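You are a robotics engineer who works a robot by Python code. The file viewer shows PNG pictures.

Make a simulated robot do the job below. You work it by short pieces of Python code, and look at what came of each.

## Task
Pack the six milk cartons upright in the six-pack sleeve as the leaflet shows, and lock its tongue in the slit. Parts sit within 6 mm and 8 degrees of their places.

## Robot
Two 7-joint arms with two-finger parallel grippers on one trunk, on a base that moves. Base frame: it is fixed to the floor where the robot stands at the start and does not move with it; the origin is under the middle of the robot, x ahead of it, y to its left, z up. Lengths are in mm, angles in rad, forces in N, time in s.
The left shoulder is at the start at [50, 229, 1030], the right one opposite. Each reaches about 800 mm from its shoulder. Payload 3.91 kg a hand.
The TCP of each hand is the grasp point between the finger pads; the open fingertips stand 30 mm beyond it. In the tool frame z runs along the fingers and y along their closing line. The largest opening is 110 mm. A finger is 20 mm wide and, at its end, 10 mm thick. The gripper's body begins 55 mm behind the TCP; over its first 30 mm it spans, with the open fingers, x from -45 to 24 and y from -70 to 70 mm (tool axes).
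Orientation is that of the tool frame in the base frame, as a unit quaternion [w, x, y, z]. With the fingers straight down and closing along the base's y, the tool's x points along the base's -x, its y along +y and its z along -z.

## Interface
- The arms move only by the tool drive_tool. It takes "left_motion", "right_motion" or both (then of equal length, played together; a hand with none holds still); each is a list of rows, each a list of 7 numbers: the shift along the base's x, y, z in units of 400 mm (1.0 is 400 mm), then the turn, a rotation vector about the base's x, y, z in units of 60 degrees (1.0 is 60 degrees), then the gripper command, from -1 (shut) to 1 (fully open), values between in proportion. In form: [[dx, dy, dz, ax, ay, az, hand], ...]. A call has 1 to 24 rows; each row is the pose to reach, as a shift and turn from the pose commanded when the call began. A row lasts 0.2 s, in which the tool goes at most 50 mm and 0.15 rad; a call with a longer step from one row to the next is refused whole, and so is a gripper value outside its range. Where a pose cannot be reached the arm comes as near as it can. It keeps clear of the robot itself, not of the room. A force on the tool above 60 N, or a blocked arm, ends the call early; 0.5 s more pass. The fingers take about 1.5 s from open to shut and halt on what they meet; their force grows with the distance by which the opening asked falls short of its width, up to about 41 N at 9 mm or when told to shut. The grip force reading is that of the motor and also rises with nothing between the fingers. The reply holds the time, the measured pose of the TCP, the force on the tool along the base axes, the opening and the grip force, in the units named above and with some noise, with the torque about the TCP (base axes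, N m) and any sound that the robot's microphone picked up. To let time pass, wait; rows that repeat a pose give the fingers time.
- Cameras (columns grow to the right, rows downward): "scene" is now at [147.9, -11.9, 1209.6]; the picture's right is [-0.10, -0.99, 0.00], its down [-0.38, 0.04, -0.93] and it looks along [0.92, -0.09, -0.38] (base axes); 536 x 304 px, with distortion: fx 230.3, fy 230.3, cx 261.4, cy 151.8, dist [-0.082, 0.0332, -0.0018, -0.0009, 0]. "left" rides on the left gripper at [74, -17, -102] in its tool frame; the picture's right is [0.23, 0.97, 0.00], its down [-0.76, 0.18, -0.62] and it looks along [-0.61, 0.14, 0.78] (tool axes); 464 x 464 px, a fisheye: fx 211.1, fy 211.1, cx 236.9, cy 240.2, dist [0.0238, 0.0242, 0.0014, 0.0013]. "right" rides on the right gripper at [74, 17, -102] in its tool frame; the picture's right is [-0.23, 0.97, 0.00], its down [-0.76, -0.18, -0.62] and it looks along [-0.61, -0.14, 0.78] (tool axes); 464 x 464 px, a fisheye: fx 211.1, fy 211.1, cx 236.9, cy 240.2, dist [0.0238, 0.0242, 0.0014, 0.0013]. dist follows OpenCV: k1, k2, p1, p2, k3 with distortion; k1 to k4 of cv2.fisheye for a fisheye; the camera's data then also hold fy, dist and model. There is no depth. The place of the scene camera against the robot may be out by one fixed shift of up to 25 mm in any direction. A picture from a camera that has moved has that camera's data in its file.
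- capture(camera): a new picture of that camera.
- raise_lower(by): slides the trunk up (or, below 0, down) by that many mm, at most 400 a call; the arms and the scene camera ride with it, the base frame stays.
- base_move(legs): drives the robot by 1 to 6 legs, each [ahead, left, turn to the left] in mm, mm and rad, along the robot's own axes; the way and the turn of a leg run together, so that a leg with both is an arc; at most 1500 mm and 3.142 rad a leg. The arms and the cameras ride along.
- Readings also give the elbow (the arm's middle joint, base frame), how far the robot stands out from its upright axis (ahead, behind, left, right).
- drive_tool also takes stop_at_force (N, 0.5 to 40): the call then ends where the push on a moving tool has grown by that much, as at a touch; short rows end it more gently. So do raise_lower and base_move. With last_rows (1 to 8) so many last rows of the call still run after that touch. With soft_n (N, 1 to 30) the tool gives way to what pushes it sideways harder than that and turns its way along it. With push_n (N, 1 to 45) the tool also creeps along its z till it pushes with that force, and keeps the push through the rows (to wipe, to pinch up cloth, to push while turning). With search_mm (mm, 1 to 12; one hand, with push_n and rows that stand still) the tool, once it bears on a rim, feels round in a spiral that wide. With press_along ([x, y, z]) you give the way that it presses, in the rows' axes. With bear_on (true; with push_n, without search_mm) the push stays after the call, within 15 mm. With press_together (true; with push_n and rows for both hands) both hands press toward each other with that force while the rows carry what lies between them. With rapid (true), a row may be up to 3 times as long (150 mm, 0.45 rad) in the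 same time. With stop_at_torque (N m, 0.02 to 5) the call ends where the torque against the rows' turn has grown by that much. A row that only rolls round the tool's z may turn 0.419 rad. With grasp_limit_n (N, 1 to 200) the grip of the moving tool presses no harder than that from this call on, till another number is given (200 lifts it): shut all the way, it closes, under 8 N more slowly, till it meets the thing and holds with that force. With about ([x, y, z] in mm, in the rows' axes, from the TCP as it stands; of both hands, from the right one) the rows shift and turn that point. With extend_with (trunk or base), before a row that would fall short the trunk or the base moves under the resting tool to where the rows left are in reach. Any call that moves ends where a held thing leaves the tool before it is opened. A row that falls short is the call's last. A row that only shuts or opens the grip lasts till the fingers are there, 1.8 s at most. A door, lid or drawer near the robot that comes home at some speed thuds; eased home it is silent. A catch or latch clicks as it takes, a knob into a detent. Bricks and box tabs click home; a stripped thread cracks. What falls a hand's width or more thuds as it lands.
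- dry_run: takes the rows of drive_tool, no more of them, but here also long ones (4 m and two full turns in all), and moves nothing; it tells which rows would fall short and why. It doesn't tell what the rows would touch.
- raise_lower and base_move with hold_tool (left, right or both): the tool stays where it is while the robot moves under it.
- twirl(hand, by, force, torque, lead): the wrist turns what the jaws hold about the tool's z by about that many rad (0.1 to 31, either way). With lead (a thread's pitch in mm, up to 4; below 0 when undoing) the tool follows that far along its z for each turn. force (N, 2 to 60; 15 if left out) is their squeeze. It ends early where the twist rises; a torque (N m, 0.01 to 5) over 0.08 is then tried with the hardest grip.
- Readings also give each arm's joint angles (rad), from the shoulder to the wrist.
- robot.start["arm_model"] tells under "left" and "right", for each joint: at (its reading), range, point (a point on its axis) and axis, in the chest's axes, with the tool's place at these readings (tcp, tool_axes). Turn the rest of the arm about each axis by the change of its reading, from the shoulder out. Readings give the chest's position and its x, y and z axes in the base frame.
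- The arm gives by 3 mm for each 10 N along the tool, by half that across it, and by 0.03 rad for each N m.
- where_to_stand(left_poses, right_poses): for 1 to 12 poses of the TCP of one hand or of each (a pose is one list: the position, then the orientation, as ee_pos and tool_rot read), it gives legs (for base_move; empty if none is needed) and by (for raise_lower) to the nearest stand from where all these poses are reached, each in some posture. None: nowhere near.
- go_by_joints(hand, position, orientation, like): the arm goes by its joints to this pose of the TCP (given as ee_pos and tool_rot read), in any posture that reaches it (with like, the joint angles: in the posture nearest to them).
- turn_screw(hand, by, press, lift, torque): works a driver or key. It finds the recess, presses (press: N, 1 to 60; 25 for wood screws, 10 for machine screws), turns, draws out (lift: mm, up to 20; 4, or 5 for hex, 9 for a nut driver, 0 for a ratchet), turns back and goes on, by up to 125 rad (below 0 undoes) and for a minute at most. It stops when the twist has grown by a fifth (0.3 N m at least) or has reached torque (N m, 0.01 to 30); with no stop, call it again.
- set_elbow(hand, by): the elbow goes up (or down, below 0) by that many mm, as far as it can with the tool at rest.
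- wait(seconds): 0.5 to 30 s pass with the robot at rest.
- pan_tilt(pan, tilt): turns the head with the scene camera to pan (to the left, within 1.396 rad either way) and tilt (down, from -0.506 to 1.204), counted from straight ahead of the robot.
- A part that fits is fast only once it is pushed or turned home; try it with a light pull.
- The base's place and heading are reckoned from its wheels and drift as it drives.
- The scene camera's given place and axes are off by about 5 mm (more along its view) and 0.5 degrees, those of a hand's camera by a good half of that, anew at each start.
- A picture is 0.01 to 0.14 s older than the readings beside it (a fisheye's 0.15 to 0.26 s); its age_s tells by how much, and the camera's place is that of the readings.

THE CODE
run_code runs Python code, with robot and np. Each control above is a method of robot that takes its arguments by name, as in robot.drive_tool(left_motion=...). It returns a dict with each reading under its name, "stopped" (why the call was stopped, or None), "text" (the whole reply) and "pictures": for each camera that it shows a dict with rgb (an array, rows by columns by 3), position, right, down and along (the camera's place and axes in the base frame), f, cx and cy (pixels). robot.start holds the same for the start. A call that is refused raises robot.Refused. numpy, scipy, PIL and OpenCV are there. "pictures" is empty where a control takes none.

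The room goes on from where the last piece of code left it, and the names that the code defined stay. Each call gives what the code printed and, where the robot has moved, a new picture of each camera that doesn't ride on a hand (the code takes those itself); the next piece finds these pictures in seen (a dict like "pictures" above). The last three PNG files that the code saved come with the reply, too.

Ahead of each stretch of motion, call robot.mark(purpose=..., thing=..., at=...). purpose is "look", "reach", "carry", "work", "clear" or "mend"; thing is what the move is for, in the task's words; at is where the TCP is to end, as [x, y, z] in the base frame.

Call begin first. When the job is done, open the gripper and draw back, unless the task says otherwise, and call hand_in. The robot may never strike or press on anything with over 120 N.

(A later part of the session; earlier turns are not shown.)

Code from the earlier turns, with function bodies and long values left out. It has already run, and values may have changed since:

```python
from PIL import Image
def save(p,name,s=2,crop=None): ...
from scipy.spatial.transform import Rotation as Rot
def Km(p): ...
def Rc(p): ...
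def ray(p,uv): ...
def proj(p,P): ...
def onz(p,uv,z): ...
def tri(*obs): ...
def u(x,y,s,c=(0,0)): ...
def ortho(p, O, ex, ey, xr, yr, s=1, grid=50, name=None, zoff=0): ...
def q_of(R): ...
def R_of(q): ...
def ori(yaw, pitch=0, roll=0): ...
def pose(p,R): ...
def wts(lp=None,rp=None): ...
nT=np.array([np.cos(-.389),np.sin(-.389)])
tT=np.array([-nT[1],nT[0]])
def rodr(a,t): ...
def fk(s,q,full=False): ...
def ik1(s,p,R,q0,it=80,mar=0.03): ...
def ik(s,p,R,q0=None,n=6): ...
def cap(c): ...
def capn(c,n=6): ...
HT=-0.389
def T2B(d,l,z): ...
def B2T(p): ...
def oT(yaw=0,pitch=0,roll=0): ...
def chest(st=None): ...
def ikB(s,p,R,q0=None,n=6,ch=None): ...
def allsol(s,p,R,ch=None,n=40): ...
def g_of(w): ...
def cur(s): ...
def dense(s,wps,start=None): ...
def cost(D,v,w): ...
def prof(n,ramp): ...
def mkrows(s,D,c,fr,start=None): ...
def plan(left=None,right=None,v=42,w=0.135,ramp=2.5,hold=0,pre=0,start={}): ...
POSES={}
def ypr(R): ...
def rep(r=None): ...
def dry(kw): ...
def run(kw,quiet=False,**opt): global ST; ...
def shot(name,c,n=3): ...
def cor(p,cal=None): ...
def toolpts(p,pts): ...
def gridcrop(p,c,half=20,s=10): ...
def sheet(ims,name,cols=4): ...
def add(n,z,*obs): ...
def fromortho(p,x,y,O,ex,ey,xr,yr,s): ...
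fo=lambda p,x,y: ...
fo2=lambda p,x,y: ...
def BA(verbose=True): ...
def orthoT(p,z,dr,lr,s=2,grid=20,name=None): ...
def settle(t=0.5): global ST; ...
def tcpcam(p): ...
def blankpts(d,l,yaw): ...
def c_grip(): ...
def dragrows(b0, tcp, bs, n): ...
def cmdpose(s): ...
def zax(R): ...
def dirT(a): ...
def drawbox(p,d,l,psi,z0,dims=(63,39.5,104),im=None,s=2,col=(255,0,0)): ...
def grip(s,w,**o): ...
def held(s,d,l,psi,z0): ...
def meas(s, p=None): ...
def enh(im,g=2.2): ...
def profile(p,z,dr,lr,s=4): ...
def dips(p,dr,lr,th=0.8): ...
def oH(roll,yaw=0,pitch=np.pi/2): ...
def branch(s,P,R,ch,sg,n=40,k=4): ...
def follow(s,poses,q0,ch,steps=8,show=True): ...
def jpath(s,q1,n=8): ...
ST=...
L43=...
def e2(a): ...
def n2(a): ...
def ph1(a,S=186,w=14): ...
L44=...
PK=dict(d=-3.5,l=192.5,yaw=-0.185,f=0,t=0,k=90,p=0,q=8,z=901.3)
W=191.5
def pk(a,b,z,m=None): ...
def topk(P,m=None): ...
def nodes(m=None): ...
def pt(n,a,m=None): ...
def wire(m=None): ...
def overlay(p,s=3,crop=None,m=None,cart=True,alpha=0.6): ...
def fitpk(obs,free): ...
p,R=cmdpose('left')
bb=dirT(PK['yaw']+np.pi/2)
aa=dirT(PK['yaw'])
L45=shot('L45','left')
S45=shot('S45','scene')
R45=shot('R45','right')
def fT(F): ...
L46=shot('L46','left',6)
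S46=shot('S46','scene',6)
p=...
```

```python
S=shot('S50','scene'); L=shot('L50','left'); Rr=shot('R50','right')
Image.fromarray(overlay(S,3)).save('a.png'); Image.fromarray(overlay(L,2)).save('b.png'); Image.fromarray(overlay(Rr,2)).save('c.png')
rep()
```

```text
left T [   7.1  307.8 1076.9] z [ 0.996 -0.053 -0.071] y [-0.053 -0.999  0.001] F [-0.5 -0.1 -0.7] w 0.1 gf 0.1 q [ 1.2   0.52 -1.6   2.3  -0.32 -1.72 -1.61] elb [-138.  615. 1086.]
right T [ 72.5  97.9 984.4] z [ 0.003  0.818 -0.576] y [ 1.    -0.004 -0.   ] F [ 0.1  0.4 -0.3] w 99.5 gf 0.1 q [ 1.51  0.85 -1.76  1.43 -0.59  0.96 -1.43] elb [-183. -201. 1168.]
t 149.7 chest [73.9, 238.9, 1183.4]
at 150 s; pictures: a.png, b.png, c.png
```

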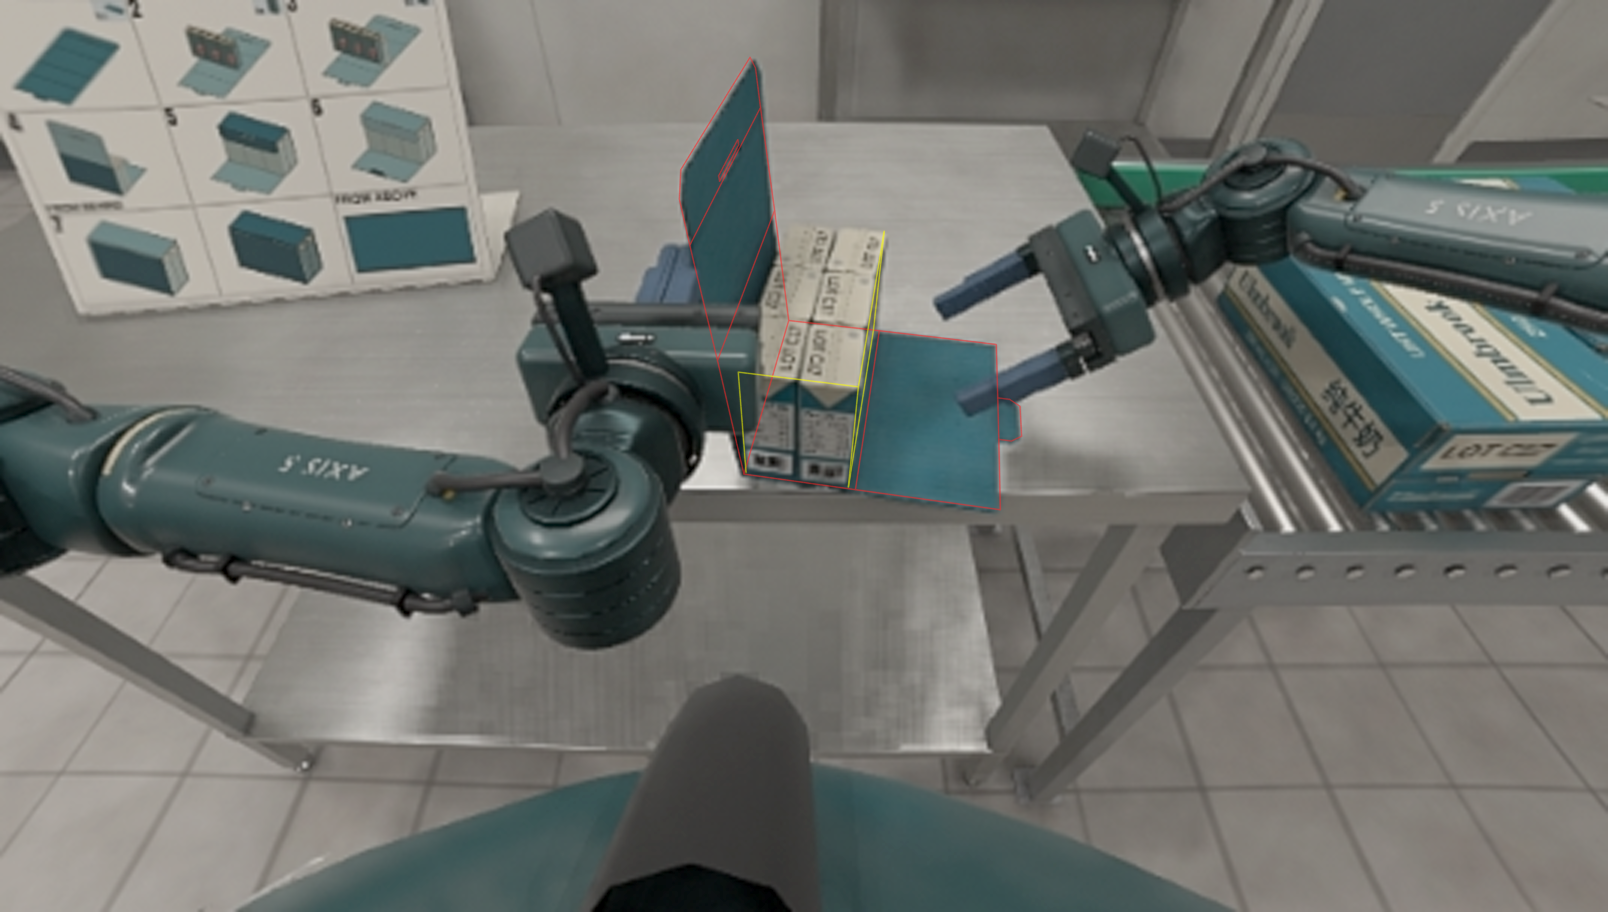

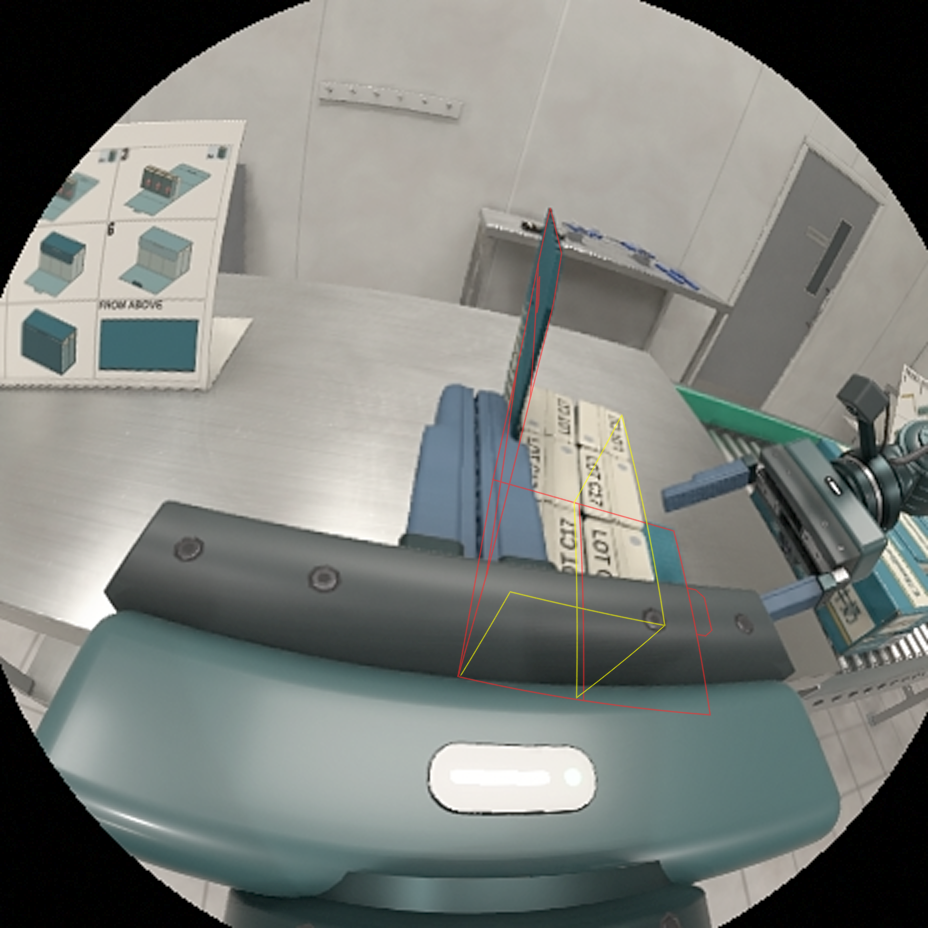

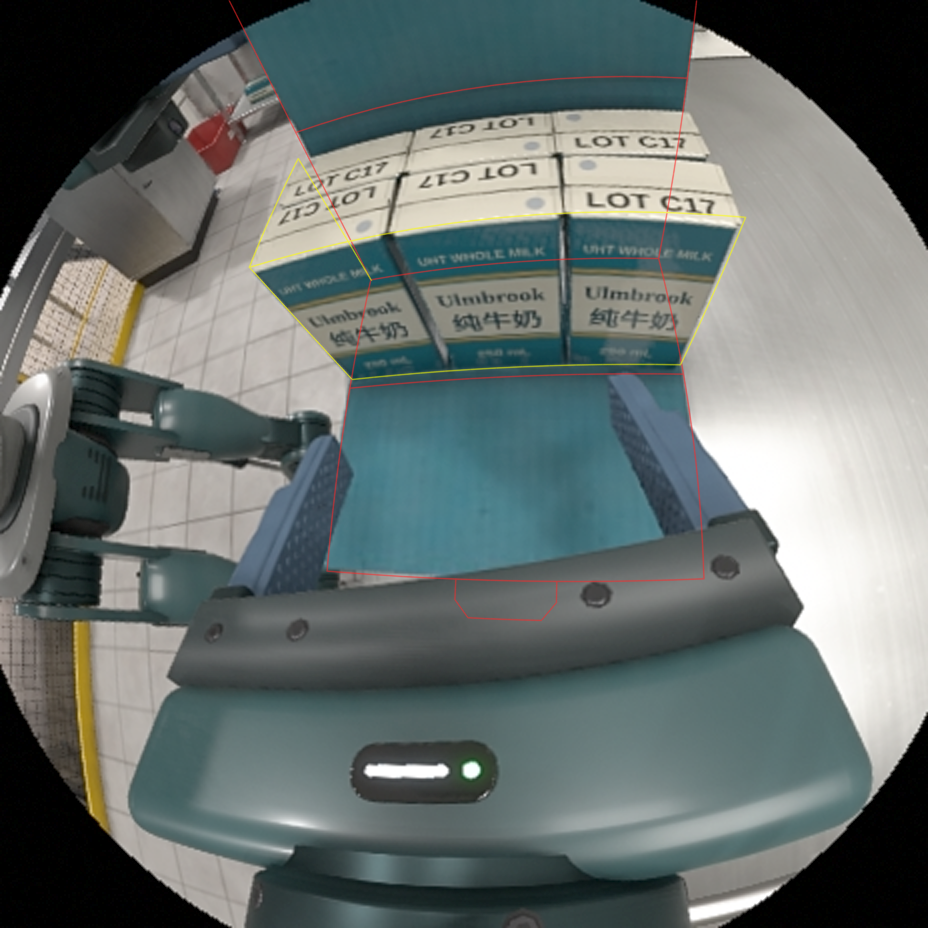

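```python
def flap_pose(k,p,q,a=2,s=20,off=0):
    m=dict(PK,k=k,p=p,q=q); th=np.radians(k+p+q); b=nodes(m)['C3']+s*e2(th)+off*n2(th)
    return pk(a,b[0],b[1]), oT(PK['yaw'],np.pi/2,th-np.pi/2)
q0=np.array(ST['left_joint angles'])
ps=[('%d/%d/%d'%x,*flap_pose(*x)) for x in [(70,0,0),(85,10,0),(88,30,10),(88,45,40),(88,55,70),(88,60,90),(88,62,110),(88,65,120)]]
for n,P,R in ps: print(n,B2T(P).round(),*ypr(R))
q=follow('left',ps,q0,chest())
print(ST['text'])
```

```text
70/0/0 [  28.  350. 1106.] z [ 0.983 -0.184 -0.   ] y [ 0.173  0.924 -0.342]
85/10/0 [  14.  277. 1118.] z [ 0.983 -0.184 -0.   ] y [0.183 0.979 0.087]
88/30/10 [   5.  230. 1105.] z [ 0.983 -0.184 -0.   ] y [0.145 0.775 0.616]
88/45/40 [   1.  205. 1079.] z [ 0.983 -0.184 -0.   ] y [0.022 0.12  0.993]
88/55/70 [  -0.  198. 1055.] z [ 0.983 -0.184 -0.   ] y [-0.1   -0.535  0.839]
88/60/90 [  -0.  200. 1042.] z [ 0.983 -0.184 -0.   ] y [-0.156 -0.834  0.53 ]
88/62/110 [   1.  205. 1037.] z [ 0.983 -0.184 -0.   ] y [-0.181 -0.968  0.174]
88/65/120 [   1.  208. 1033.] z [ 0.983 -0.184  0.   ] y [-0.184 -0.982 -0.052]
  70/0/0   [ 2.49 -0.18 -2.54  2.41  0.5  -1.57 -2.97] err 0.226 elbow [-202.  410. 1414.] wrist [-200.  327. 1125.]
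  85/10/0  [ 2.86 -0.37 -2.54  2.48  0.46 -1.25 -2.97] err 0.317 elbow [-303.  355. 1452.] wrist [-217.  330. 1165.]
  88/30/10 [ 2.94 -0.37 -2.54  2.48  0.19 -1.09 -2.97] err 0.794 elbow [-325.  355. 1459.] wrist [-216.  330. 1180.]
  88/45/40 [ 2.28 -0.37 -2.43  2.11 -2.62  1.6  -1.8 ] err 0.913 elbow [-174.  353. 1357.] wrist [-186.  240. 1079.]
  88/55/70 [ 2.16 -0.37 -2.44  2.06 -2.67  1.67 -2.54] err 0.001 elbow [-154.  353. 1328.] wrist [-187.  233. 1055.]
  88/60/90 [ 2.11 -0.37 -2.46  2.05 -2.7   1.69 -2.97] err 0.004 elbow [-147.  353. 1317.] wrist [-187.  236. 1043.]
  88/62/110 [ 2.33 -0.37 -2.54  2.24 -2.71  1.56 -2.97] err 0.264 elbow [-181.  354. 1367.] wrist [-194.  285. 1075.]
  88/65/120 [ 2.5  -0.37 -2.54  2.36 -2.72  1.44 -2.97] err 0.440 elbow [-216.  354. 1403.] wrist [-205.  306. 1106.]
time_s: 149.7
left_ee_pos: [518.4, 120.2, 1076.9]
left_tool_rot: [0.15, 0.714, -0.16, 0.665]
left_contact_force: [-0.5, 0.1, -0.7]
left_mean force: [-0.02, 0.35, -0.12]
left_torque: [0.04, 0.02, -0.04]
left_width: 0.1
left_finger_force: 0.1
left_joint angles: [1.201, 0.525, -1.604, 2.302, -0.321, -1.724, -1.611]
left_elbow: [500.9, 459.4, 1086.0]
right_ee_pos: [499.3, -98.8, 984.4]
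right_tool_rot: [-0.256, 0.738, 0.493, 0.383]
right_contact_force: [0.2, 0.3, -0.3]
right_mean force: [0.16, -0.04, 0.0]
right_torque: [0.0, -0.02, -0.01]
right_width: 99.5
right_finger_force: 0.1
right_joint angles: [1.51, 0.853, -1.765, 1.429, -0.593, 0.956, -1.433]
right_elbow: [150.1, -278.3, 1167.6]
trunk travel left (down, up): [-403.0, 100.0]
robot x, y, heading: [72.3, 240.5, -0.389]
stands out: [588.0, 295.0, 423.0, 516.0]
chest position: [73.9, 238.9, 1183.4]
chest axes: [[0.9242, -0.382, 0.0], [0.382, 0.9242, 0.0], [0.0, 0.0, 1.0]]
head pan, tilt: [0.002, 0.852]
at 150 s; pictures: none, as the robot has not moved
```

```python
def flap_pose(k,p,q,a=2,s=20,off=0):
    m=dict(PK,k=k,p=p,q=q); th=np.radians(k+p+q); b=nodes(m)['C3']+s*e2(th)+off*n2(th)
    return pk(a,b[0],b[1]), oT(PK['yaw'],np.pi/2,np.pi+th-np.pi/2)
ps=[('%d/%d/%d'%x,*flap_pose(*x)) for x in [(70,0,0),(85,10,0),(88,30,10),(88,45,40),(88,55,70),(88,60,90),(88,62,110),(88,65,120)]]
for n,P,R in ps: print(n,B2T(P).round(),*ypr(R),'x',(Rot.from_euler('z',-HT)*R).as_matrix()[:,0].round(2))
q=follow('left',ps,q0,chest())
```

```text
70/0/0 [  28.  350. 1106.] z [ 0.983 -0.184 -0.   ] y [-0.173 -0.924  0.342] x [0.06 0.34 0.94]
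85/10/0 [  14.  277. 1118.] z [ 0.983 -0.184 -0.   ] y [-0.183 -0.979 -0.087] x [-0.02 -0.09  1.  ]
88/30/10 [   5.  230. 1105.] z [ 0.983 -0.184 -0.   ] y [-0.145 -0.775 -0.616] x [-0.11 -0.61  0.79]
88/45/40 [   1.  205. 1079.] z [ 0.983 -0.184 -0.   ] y [-0.022 -0.12  -0.993] x [-0.18 -0.98  0.12]
88/55/70 [  -0.  198. 1055.] z [ 0.983 -0.184 -0.   ] y [ 0.1    0.535 -0.839] x [-0.15 -0.82 -0.54]
88/60/90 [  -0.  200. 1042.] z [ 0.983 -0.184  0.   ] y [ 0.156  0.834 -0.53 ] x [-0.1  -0.52 -0.85]
88/62/110 [   1.  205. 1037.] z [ 0.983 -0.184 -0.   ] y [ 0.181  0.968 -0.174] x [-0.03 -0.17 -0.98]
88/65/120 [   1.  208. 1033.] z [ 0.983 -0.184  0.   ] y [0.184 0.982 0.052] x [ 0.01  0.05 -1.  ]
  70/0/0   [ 1.16  0.79 -1.47  2.36 -0.32 -1.36 -1.29] err 0.000 elbow [-184.  684. 1093.] wrist [-159.  385. 1106.]
  85/10/0  [ 1.31  0.5  -1.59  2.29 -0.27 -1.6  -1.7 ] err 0.001 elbow [-127.  610. 1110.] wrist [-172.  313. 1118.]
  88/30/10 [ 1.45  0.3  -1.76  2.19 -0.21 -1.73 -2.11] err 0.001 elbow [ -99.  551. 1145.] wrist [-181.  265. 1105.]
  88/45/40 [ 1.64  0.13 -1.99  2.11 -0.07 -1.8  -2.62] err 0.000 elbow [ -89.  499. 1195.] wrist [-186.  239. 1079.]
  88/55/70 [ 1.84 -0.07 -2.23  2.06  0.14 -1.8  -2.97] err 0.001 elbow [ -98.  440. 1254.] wrist [-187.  233. 1055.]
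  88/60/90 [ 2.11 -0.37 -2.46  2.05  0.44 -1.69 -2.97] err 0.004 elbow [-147.  353. 1317.] wrist [-187.  236. 1043.]
  88/62/110 [ 2.33 -0.37 -2.54  2.24  0.43 -1.56 -2.97] err 0.264 elbow [-181.  354. 1367.] wrist [-194.  285. 1075.]
  88/65/120 [ 2.5  -0.37 -2.54  2.36  0.42 -1.44 -2.97] err 0.440 elbow [-216.  354. 1403.] wrist [-205.  306. 1106.]
at 150 s; pictures: none, as the robot has not moved
```

```python
p0,R0=cur('left'); print(topk(p0).round(1), topk(p0+30*R0.apply([0,0,1])).round(1))
a0,b0,z0=topk(p0)
w1=(pk(-36,b0+14,z0+4),oT(-0.10,1.53,np.pi),0)
w2=(pk(-45,b0+32,z0+18),oT(PK['yaw'],np.pi/2,np.pi-0.7),12)
w3=(pk(-45,b0+45,z0+26),oT(PK['yaw'],np.pi/2,np.pi-1.9),36)
kw=plan(left=[w1,w2,w3],v=12,w=0.14)
t=dry(kw)
print([ (topk(P+30*R.apply([0,0,1])).round().tolist()) for P,R in POSES['left']])
```

```text
[-10.8 115.3 175.6] [ 18.9 119.2 173.5]
dry 19 rows: every row is in reach
[[16.0, 121.0, 174.0], [9.0, 124.0, 175.0], [-1.0, 129.0, 177.0], [-8.0, 135.0, 181.0], [-11.0, 140.0, 185.0], [-13.0, 142.0, 188.0], [-14.0, 144.0, 190.0], [-15.0, 146.0, 192.0], [-15.0, 147.0, 194.0], [-15.0, 149.0, 195.0], [-16.0, 152.0, 197.0], [-16.0, 153.0, 198.0], [-16.0, 155.0, 199.0], [-16.0, 157.0, 200.0], [-16.0, 158.0, 201.0], [-16.0, 159.0, 201.0], [-16.0, 160.0, 202.0], [-15.0, 160.0, 202.0], [-15.0, 160.0, 202.0]]
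at 150 s; pictures: scene
```

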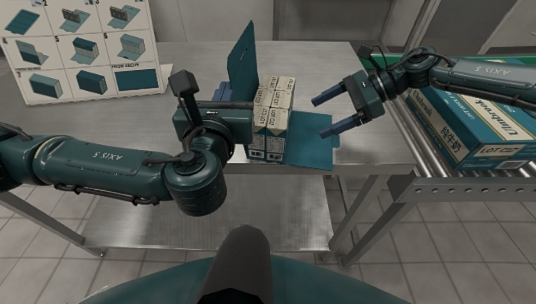

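```python
robot.mark(purpose='reach',thing='flap of the sleeve',at=[float(x) for x in flap_pose(68,0,0)[0]])
run(kw)
S=shot('S51','scene'); L=shot('L51','left'); Rr=shot('R51','right')
Image.fromarray(overlay(S,3)).save('a.png'); Image.fromarray(overlay(L,2)).save('b.png'); Image.fromarray(overlay(Rr,2)).save('c.png')
```

```text
left T [ -16.   358.7 1101.6] z [ 0.984 -0.18   0.008] y [0.05  0.319 0.946] F [ 0.3 -0.5 -0.1] w 35.8 gf 0.0 q [ 0.74  0.76 -1.13  2.51 -0.44 -1.36 -0.01] elb [-232.  677. 1011.]
right T [ 72.5  97.9 984.5] z [ 0.003  0.818 -0.576] y [ 1.    -0.004 -0.   ] F [-0.3 -0.   0.1] w 99.5 gf 0.2 q [ 1.52  0.86 -1.76  1.43 -0.59  0.96 -1.43] elb [-184. -205. 1167.]
>> left joints allow a turn about the tool's z of: [4.189, -2.967]
t 154.3 chest [73.5, 239.1, 1181.4]
at 154 s; pictures: scene, a.png, b.png, c.png
```

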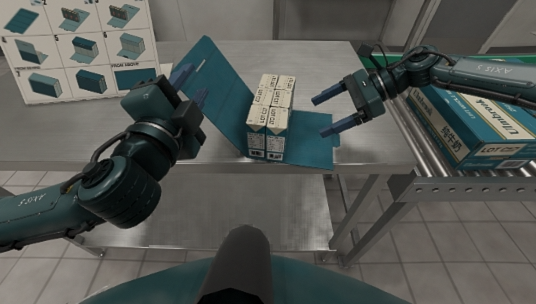

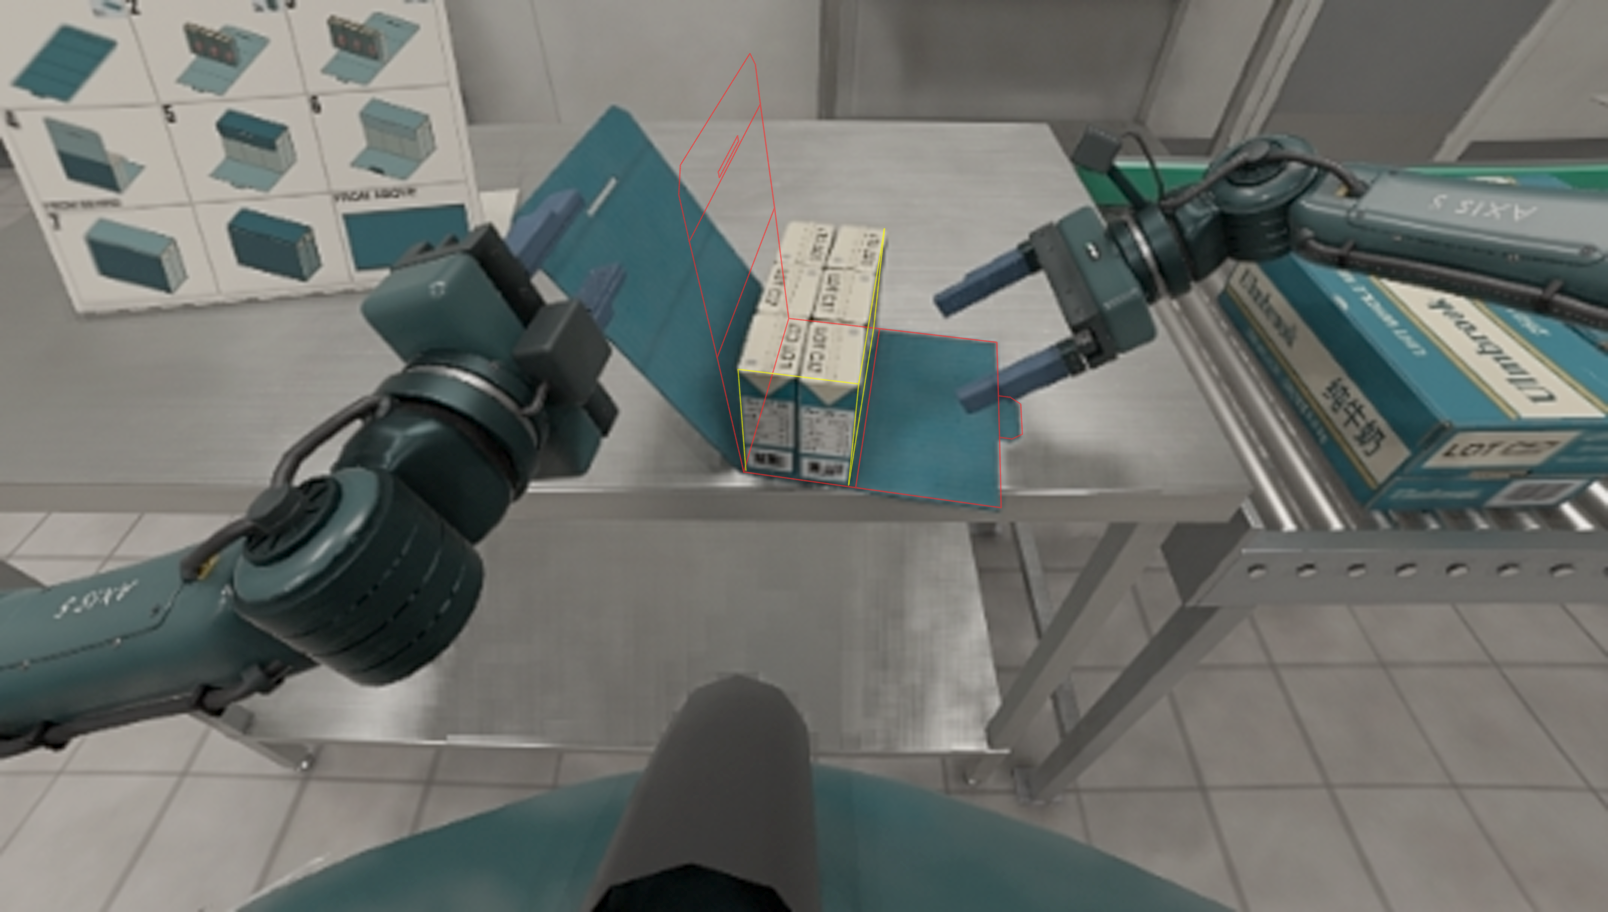

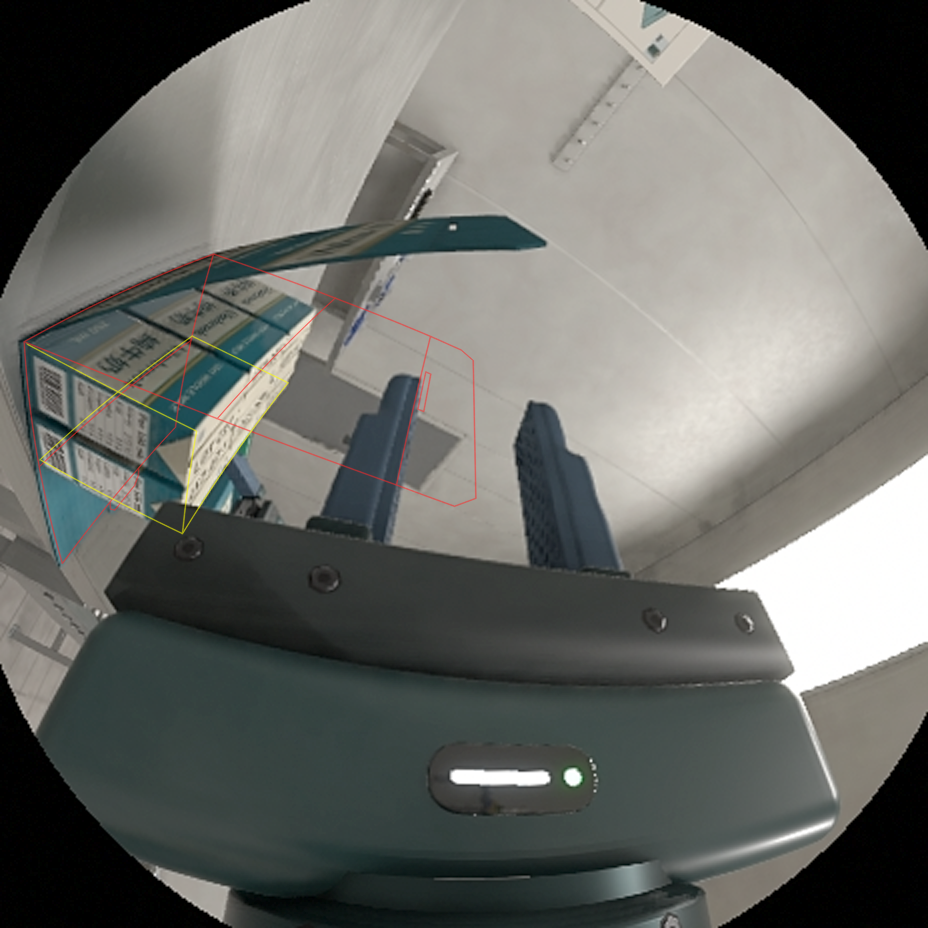

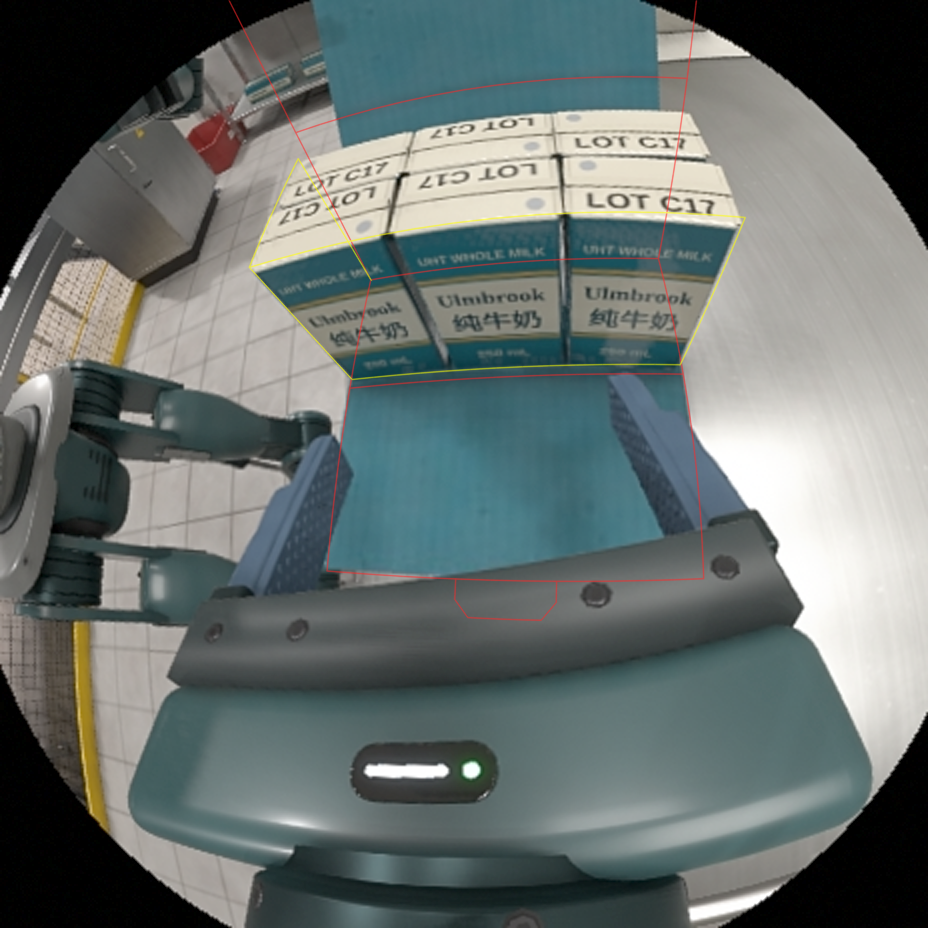

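```python
settle(0.5)
S=shot('S52','scene'); L=shot('L52','left'); Rr=shot('R52','right')
PK.update(k=55,p=0,q=0)
obs=[(L,'F2',11,u(546,243,2)),(L,'F2',W-11,u(507,216,2)),(S,'F2',W-11,u(612,106,3)),(S,'F1',W,u(628,112,3)),(L,'S1',96,u(452,228,2))]
fitpk(obs,['k'])
Image.fromarray(overlay(S,5,(140,10,360,190))).save('a.png'); Image.fromarray(overlay(L,4,(0,70,300,300))).save('b.png')
rep()
```

```text
{'d': -3.5, 'l': 192.5, 'yaw': -0.185, 'f': 0, 't': 0, 'k': 55.248, 'p': 0, 'q': 0, 'z': 901.3} 
res [ 0.5  0.6  0.1 -0.3 -0.7 -0.9 -1.1 -0.7 -0.4 -0.6]
left T [ -16.1  358.8 1101.5] z [ 0.984 -0.178  0.008] y [0.05  0.319 0.947] F [-0.1  0.9  0. ] w 35.8 gf 0.0 q [ 0.74  0.76 -1.13  2.51 -0.44 -1.36 -0.02] elb [-232.  677. 1011.]
right T [ 72.5  97.9 984.4] z [ 0.003  0.818 -0.576] y [ 1.    -0.004 -0.   ] F [ 0.1 -0.2 -0.1] w 99.5 gf 0.1 q [ 1.52  0.86 -1.76  1.43 -0.59  0.96 -1.43] elb [-184. -205. 1167.]
t 154.8 chest [73.5, 239.1, 1181.4]
at 155 s; pictures: scene, a.png, b.png
```

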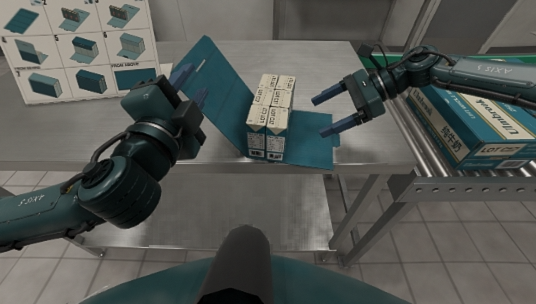

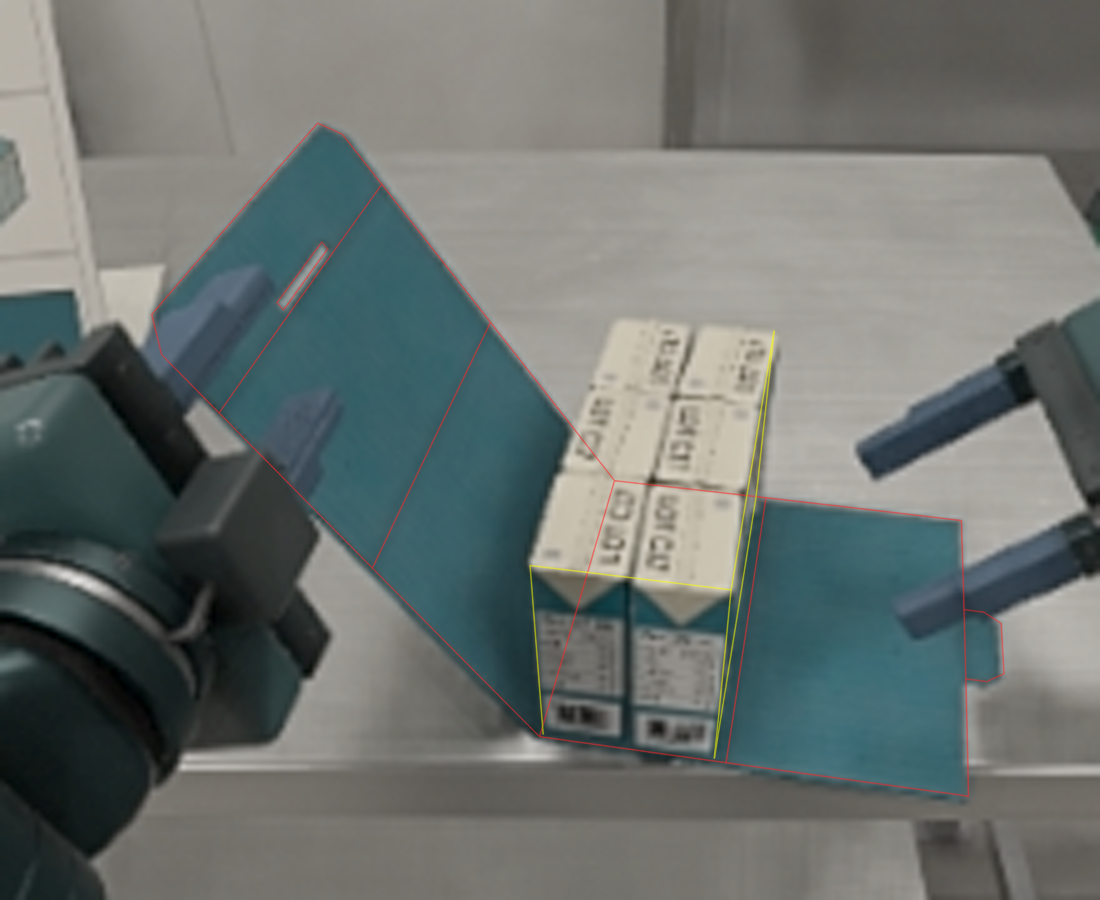

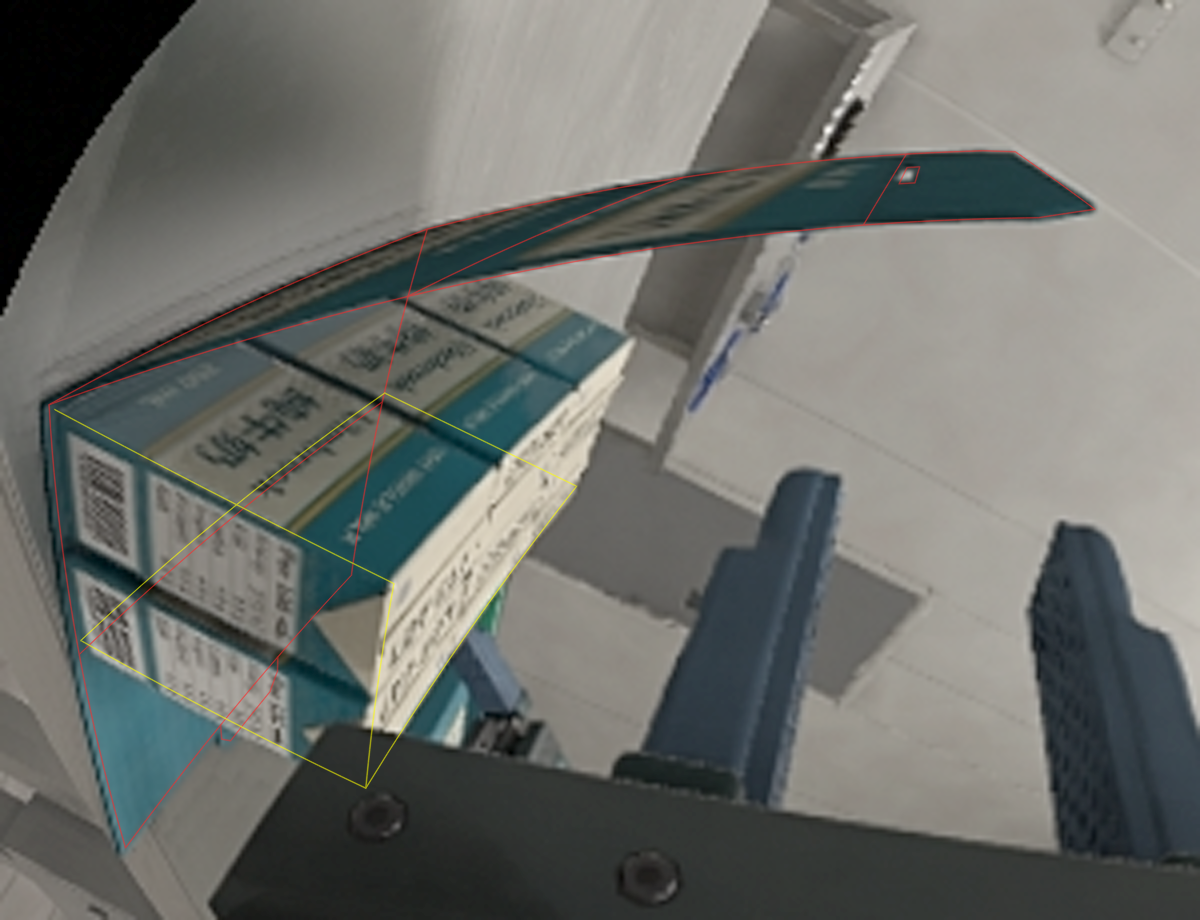

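```python
def flap_pose(k,p,q,a=2,s=20,off=0):
    m=dict(PK,k=k,p=p,q=q); th=np.radians(k+p+q); b=nodes(m)['C3']+s*e2(th)+off*n2(th)
    return pk(a,b[0],b[1]), oT(PK['yaw'],np.pi/2,th-np.pi/2)
P1,R1=flap_pose(55.25,0,0,a=-37,s=19)
P2,R2=flap_pose(55.25,0,0,a=2,s=19)
p0,R0=cur('left')
mid=(pk(-40,190,190),oT(PK['yaw'],np.pi/2,0.3),36)
kw=plan(left=[mid,(P1,R1,30),(P2,R2,16)],v=14,w=0.14)
dry(kw)
print([ (topk(P+30*R.apply([0,0,1])).round().tolist()) for P,R in POSES['left']])
ps=[('pre',P1,R1),('pin',P2,R2)]+[('%d/%d/%d'%x,*flap_pose(*x)) for x in [(70,10,5),(85,30,30),(88,45,60),(88,55,90),(88,60,115),(88,60,125)]]
q=follow('left',ps,np.array(ST['left_joint angles']),chest())
```

```text
dry 18 rows: every row is in reach
[[-13.0, 163.0, 200.0], [-13.0, 166.0, 199.0], [-12.0, 171.0, 197.0], [-12.0, 175.0, 196.0], [-11.0, 179.0, 194.0], [-11.0, 183.0, 192.0], [-10.0, 187.0, 191.0], [-10.0, 191.0, 190.0], [-10.0, 194.0, 188.0], [-10.0, 197.0, 186.0], [-10.0, 200.0, 184.0], [-10.0, 203.0, 183.0], [-10.0, 206.0, 181.0], [-9.0, 209.0, 179.0], [3.0, 210.0, 178.0], [17.0, 210.0, 178.0], [28.0, 210.0, 178.0], [32.0, 210.0, 178.0]]
  pre      [ 0.18  0.66 -0.54  2.48 -0.35 -0.97  1.5 ] err 0.023 elbow [-336.  660.  938.] wrist [-188.  440. 1079.]
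  pin      [ 0.29  0.61 -0.57  2.35 -0.31 -0.93  1.48] err 0.000 elbow [-307.  646.  937.] wrist [-150.  433. 1079.]
  70/10/5  [ 0.58  0.5  -0.86  2.35 -0.39 -1.23  1.03] err 0.001 elbow [-235.  612.  954.] wrist [-162.  366. 1111.]
  85/30/30 [ 0.92  0.31 -1.31  2.2  -0.49 -1.53  0.24] err 0.000 elbow [-157.  553. 1002.] wrist [-180.  270. 1102.]
  88/45/60 [ 1.12  0.25 -1.59  2.1  -0.45 -1.65 -0.34] err 0.000 elbow [-124.  533. 1048.] wrist [-186.  240. 1072.]
  88/55/90 [ 1.29  0.21 -1.8   2.07 -0.37 -1.72 -0.81] err 0.001 elbow [-105.  524. 1091.] wrist [-186.  238. 1050.]
  88/60/115 [ 1.42  0.18 -1.95  2.06 -0.27 -1.76 -1.16] err 0.001 elbow [ -95.  515. 1129.] wrist [-185.  243. 1040.]
  88/60/125 [ 1.48  0.17 -2.    2.07 -0.24 -1.77 -1.28] err 0.000 elbow [ -93.  513. 1144.] wrist [-185.  246. 1039.]
at 155 s; pictures: scene
```

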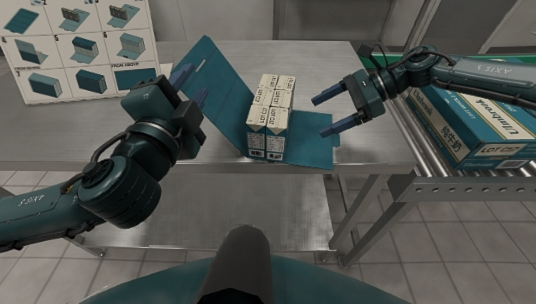

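```python
kw=plan(left=[mid,(P1,R1,32),(P2,R2,24)],v=13,w=0.14)
robot.mark(purpose='reach',thing='flap of the sleeve',at=[float(x) for x in P2])
run(kw); settle(0.5)
S=shot('S53','scene'); L=shot('L53','left')
Image.fromarray(overlay(S,5,(110,10,360,190))).save('a.png'); Image.fromarray(overlay(L,2)).save('b.png')
print(topk(cur('left')[0]).round(1),topk(meas('left',L)[0]).round(1),topk(P2).round(1), (R2.inv()*cur('left')[1]).as_rotvec().round(3))
```

```text
left T [  36.   398.  1080.8] z [ 0.983 -0.184  0.003] y [ 0.153  0.806 -0.572] F [0.6 0.1 0.5] w 23.6 gf 0.1 q [ 0.27  0.58 -0.55  2.35 -0.31 -0.92  1.45] elb [-314.  638.  932.]
right T [ 72.5  97.9 984.5] z [ 0.003  0.818 -0.576] y [ 1.    -0.004 -0.   ] F [ 0.  -0.3  0. ] w 99.5 gf 0.1 q [ 1.51  0.86 -1.76  1.43 -0.59  0.96 -1.43] elb [-183. -202. 1165.]
>> left joints allow a turn about the tool's z of: [5.934, -1.745]
t 159.1 chest [74.4, 239.9, 1182.3]
[  1.  209.3 179.6] [ -0.3 209.  180.7] [  2.  209.6 178.1] [ 0.001 -0.002 -0.001]
at 160 s; pictures: scene, a.png, b.png
```

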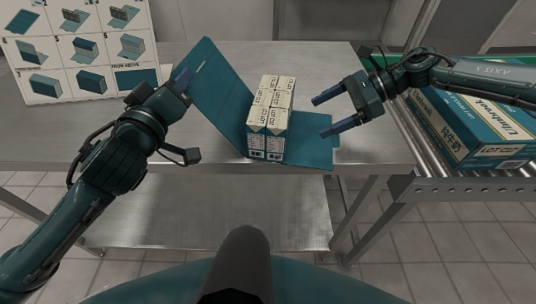

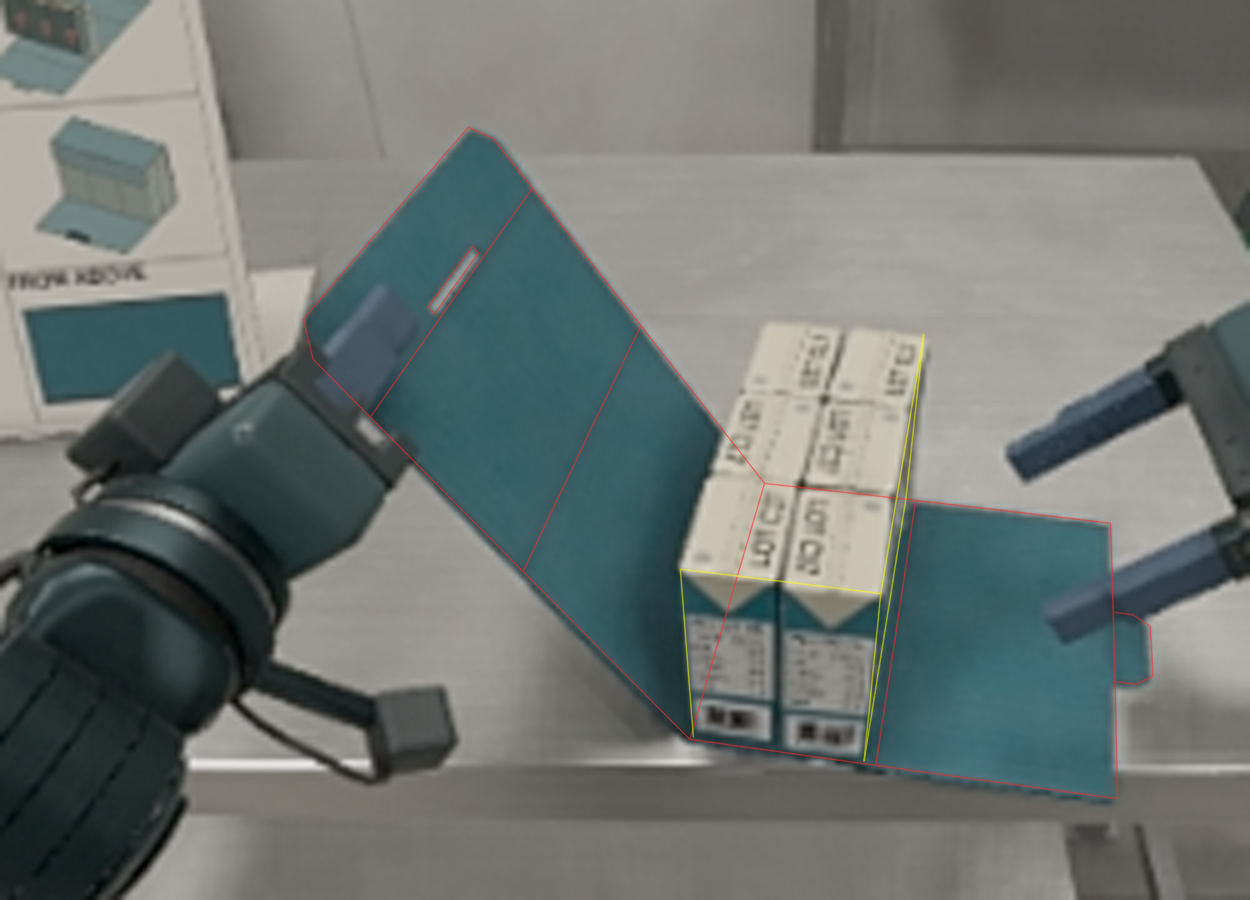

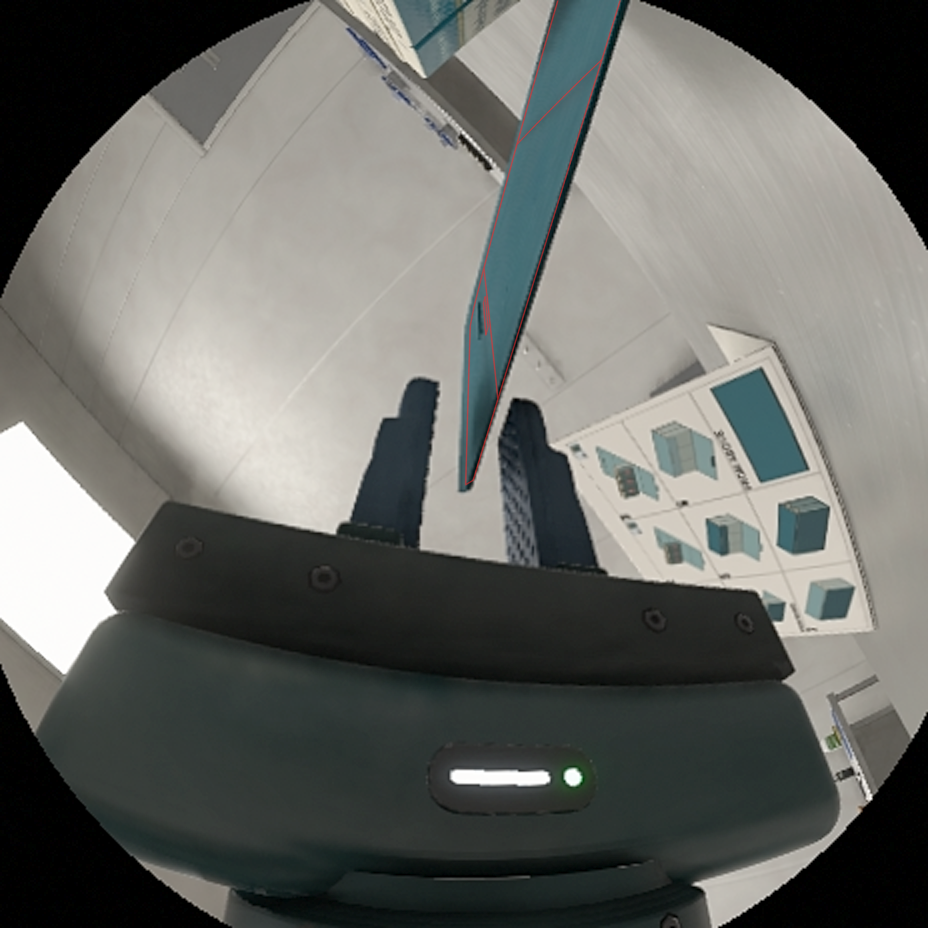

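```python
r=robot.capture(camera='left'); print(r.keys())
def wrench(s,n=16):
    F=[];T=[];P=[]
    for i in range(n):
        r=robot.capture(camera=s); F.append(r[s+'_contact_force']); T.append(r[s+'_torque']); P.append(r[s+'_ee_pos'])
    A=np.array([dirT(PK['yaw']),dirT(PK['yaw']+np.pi/2),[0,0,1]])
    F=np.array(F)@A.T; T=np.array(T)@A.T
    print(s,'F(a,b,z)',F.mean(0).round(2),'sd',F.std(0).round(2),'T',T.mean(0).round(3),'sd',T.std(0).round(3),'P',topk(np.mean(P,0)).round(1),np.std(P,0).round(2),'t',r['time_s'])
    return F.mean(0),T.mean(0)
try: wrench('left',8)
except Exception as e: print('ERR',e)
```

```text
dict_keys(['stopped', 'text', 'taken', 'pictures'])
ERR 'left_contact_force'
at 160 s; pictures: none, as the robot has not moved
```

```python
def wrench(s,n=3,t=0.5):
    F=[];T=[];P=[]
    for i in range(n):
        r=settle(t); F.append(r[s+'_mean force']); T.append(r[s+'_torque']); P.append(r[s+'_ee_pos'])
    A=np.array([dirT(PK['yaw']),dirT(PK['yaw']+np.pi/2),[0,0,1]])
    F=np.array(F)@A.T; T=np.array(T)@A.T
    print(s,'F(a,b,z)',F.mean(0).round(2),'sd',F.std(0).round(2),'T',T.mean(0).round(3),'sd',T.std(0).round(3),'P',topk(np.mean(P,0)).round(1),'t',r['time_s'])
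    return F.mean(0),T.mean(0)
def wr(s,r=None):
    r=r or ST; A=np.array([dirT(PK['yaw']),dirT(PK['yaw']+np.pi/2),[0,0,1]])
    print(s,'P',topk(r[s+'_ee_pos']).round(1),'F',(A@r[s+'_contact_force']).round(1),'T',(A@r[s+'_torque']).round(2),'mean',None if s+'_mean force' not in r else (A@r[s+'_mean force']).round(2))
wr('left')
grip('left',0,grasp_limit_n=35); wr('left')
L=shot('L54','left'); Image.fromarray(overlay(L,2)).save('b.png')
```

```text
left P [  1.  209.3 179.6] F [-0.2 -0.1  0. ] T [0.03 0.04 0.03] mean [-0.12 -0.31 -0.03]
left T [  35.9  398.  1080.9] z [ 0.983 -0.184  0.003] y [ 0.153  0.806 -0.572] F [-0.4 -0.2  0. ] w 1.2 gf 41.3 q [ 0.27  0.58 -0.55  2.35 -0.31 -0.92  1.45] elb [-313.  642.  935.]
right T [ 72.5  97.9 984.4] z [ 0.003  0.818 -0.576] y [ 1.    -0.004 -0.   ] F [-0.9 -0.4  0.4] w 99.5 gf 0.0 q [ 1.51  0.86 -1.76  1.43 -0.59  0.96 -1.43] elb [-183. -202. 1165.]
>> left joints allow a turn about the tool's z of: [5.934, -1.745]
t 160.6 chest [74.4, 239.9, 1182.2]
left P [  1.  209.3 179.6] F [-0.3 -0.2  0. ] T [ 0.02 -0.03 -0.05] mean [ 0.3  -0.27  0.02]
at 161 s; pictures: scene, b.png
```

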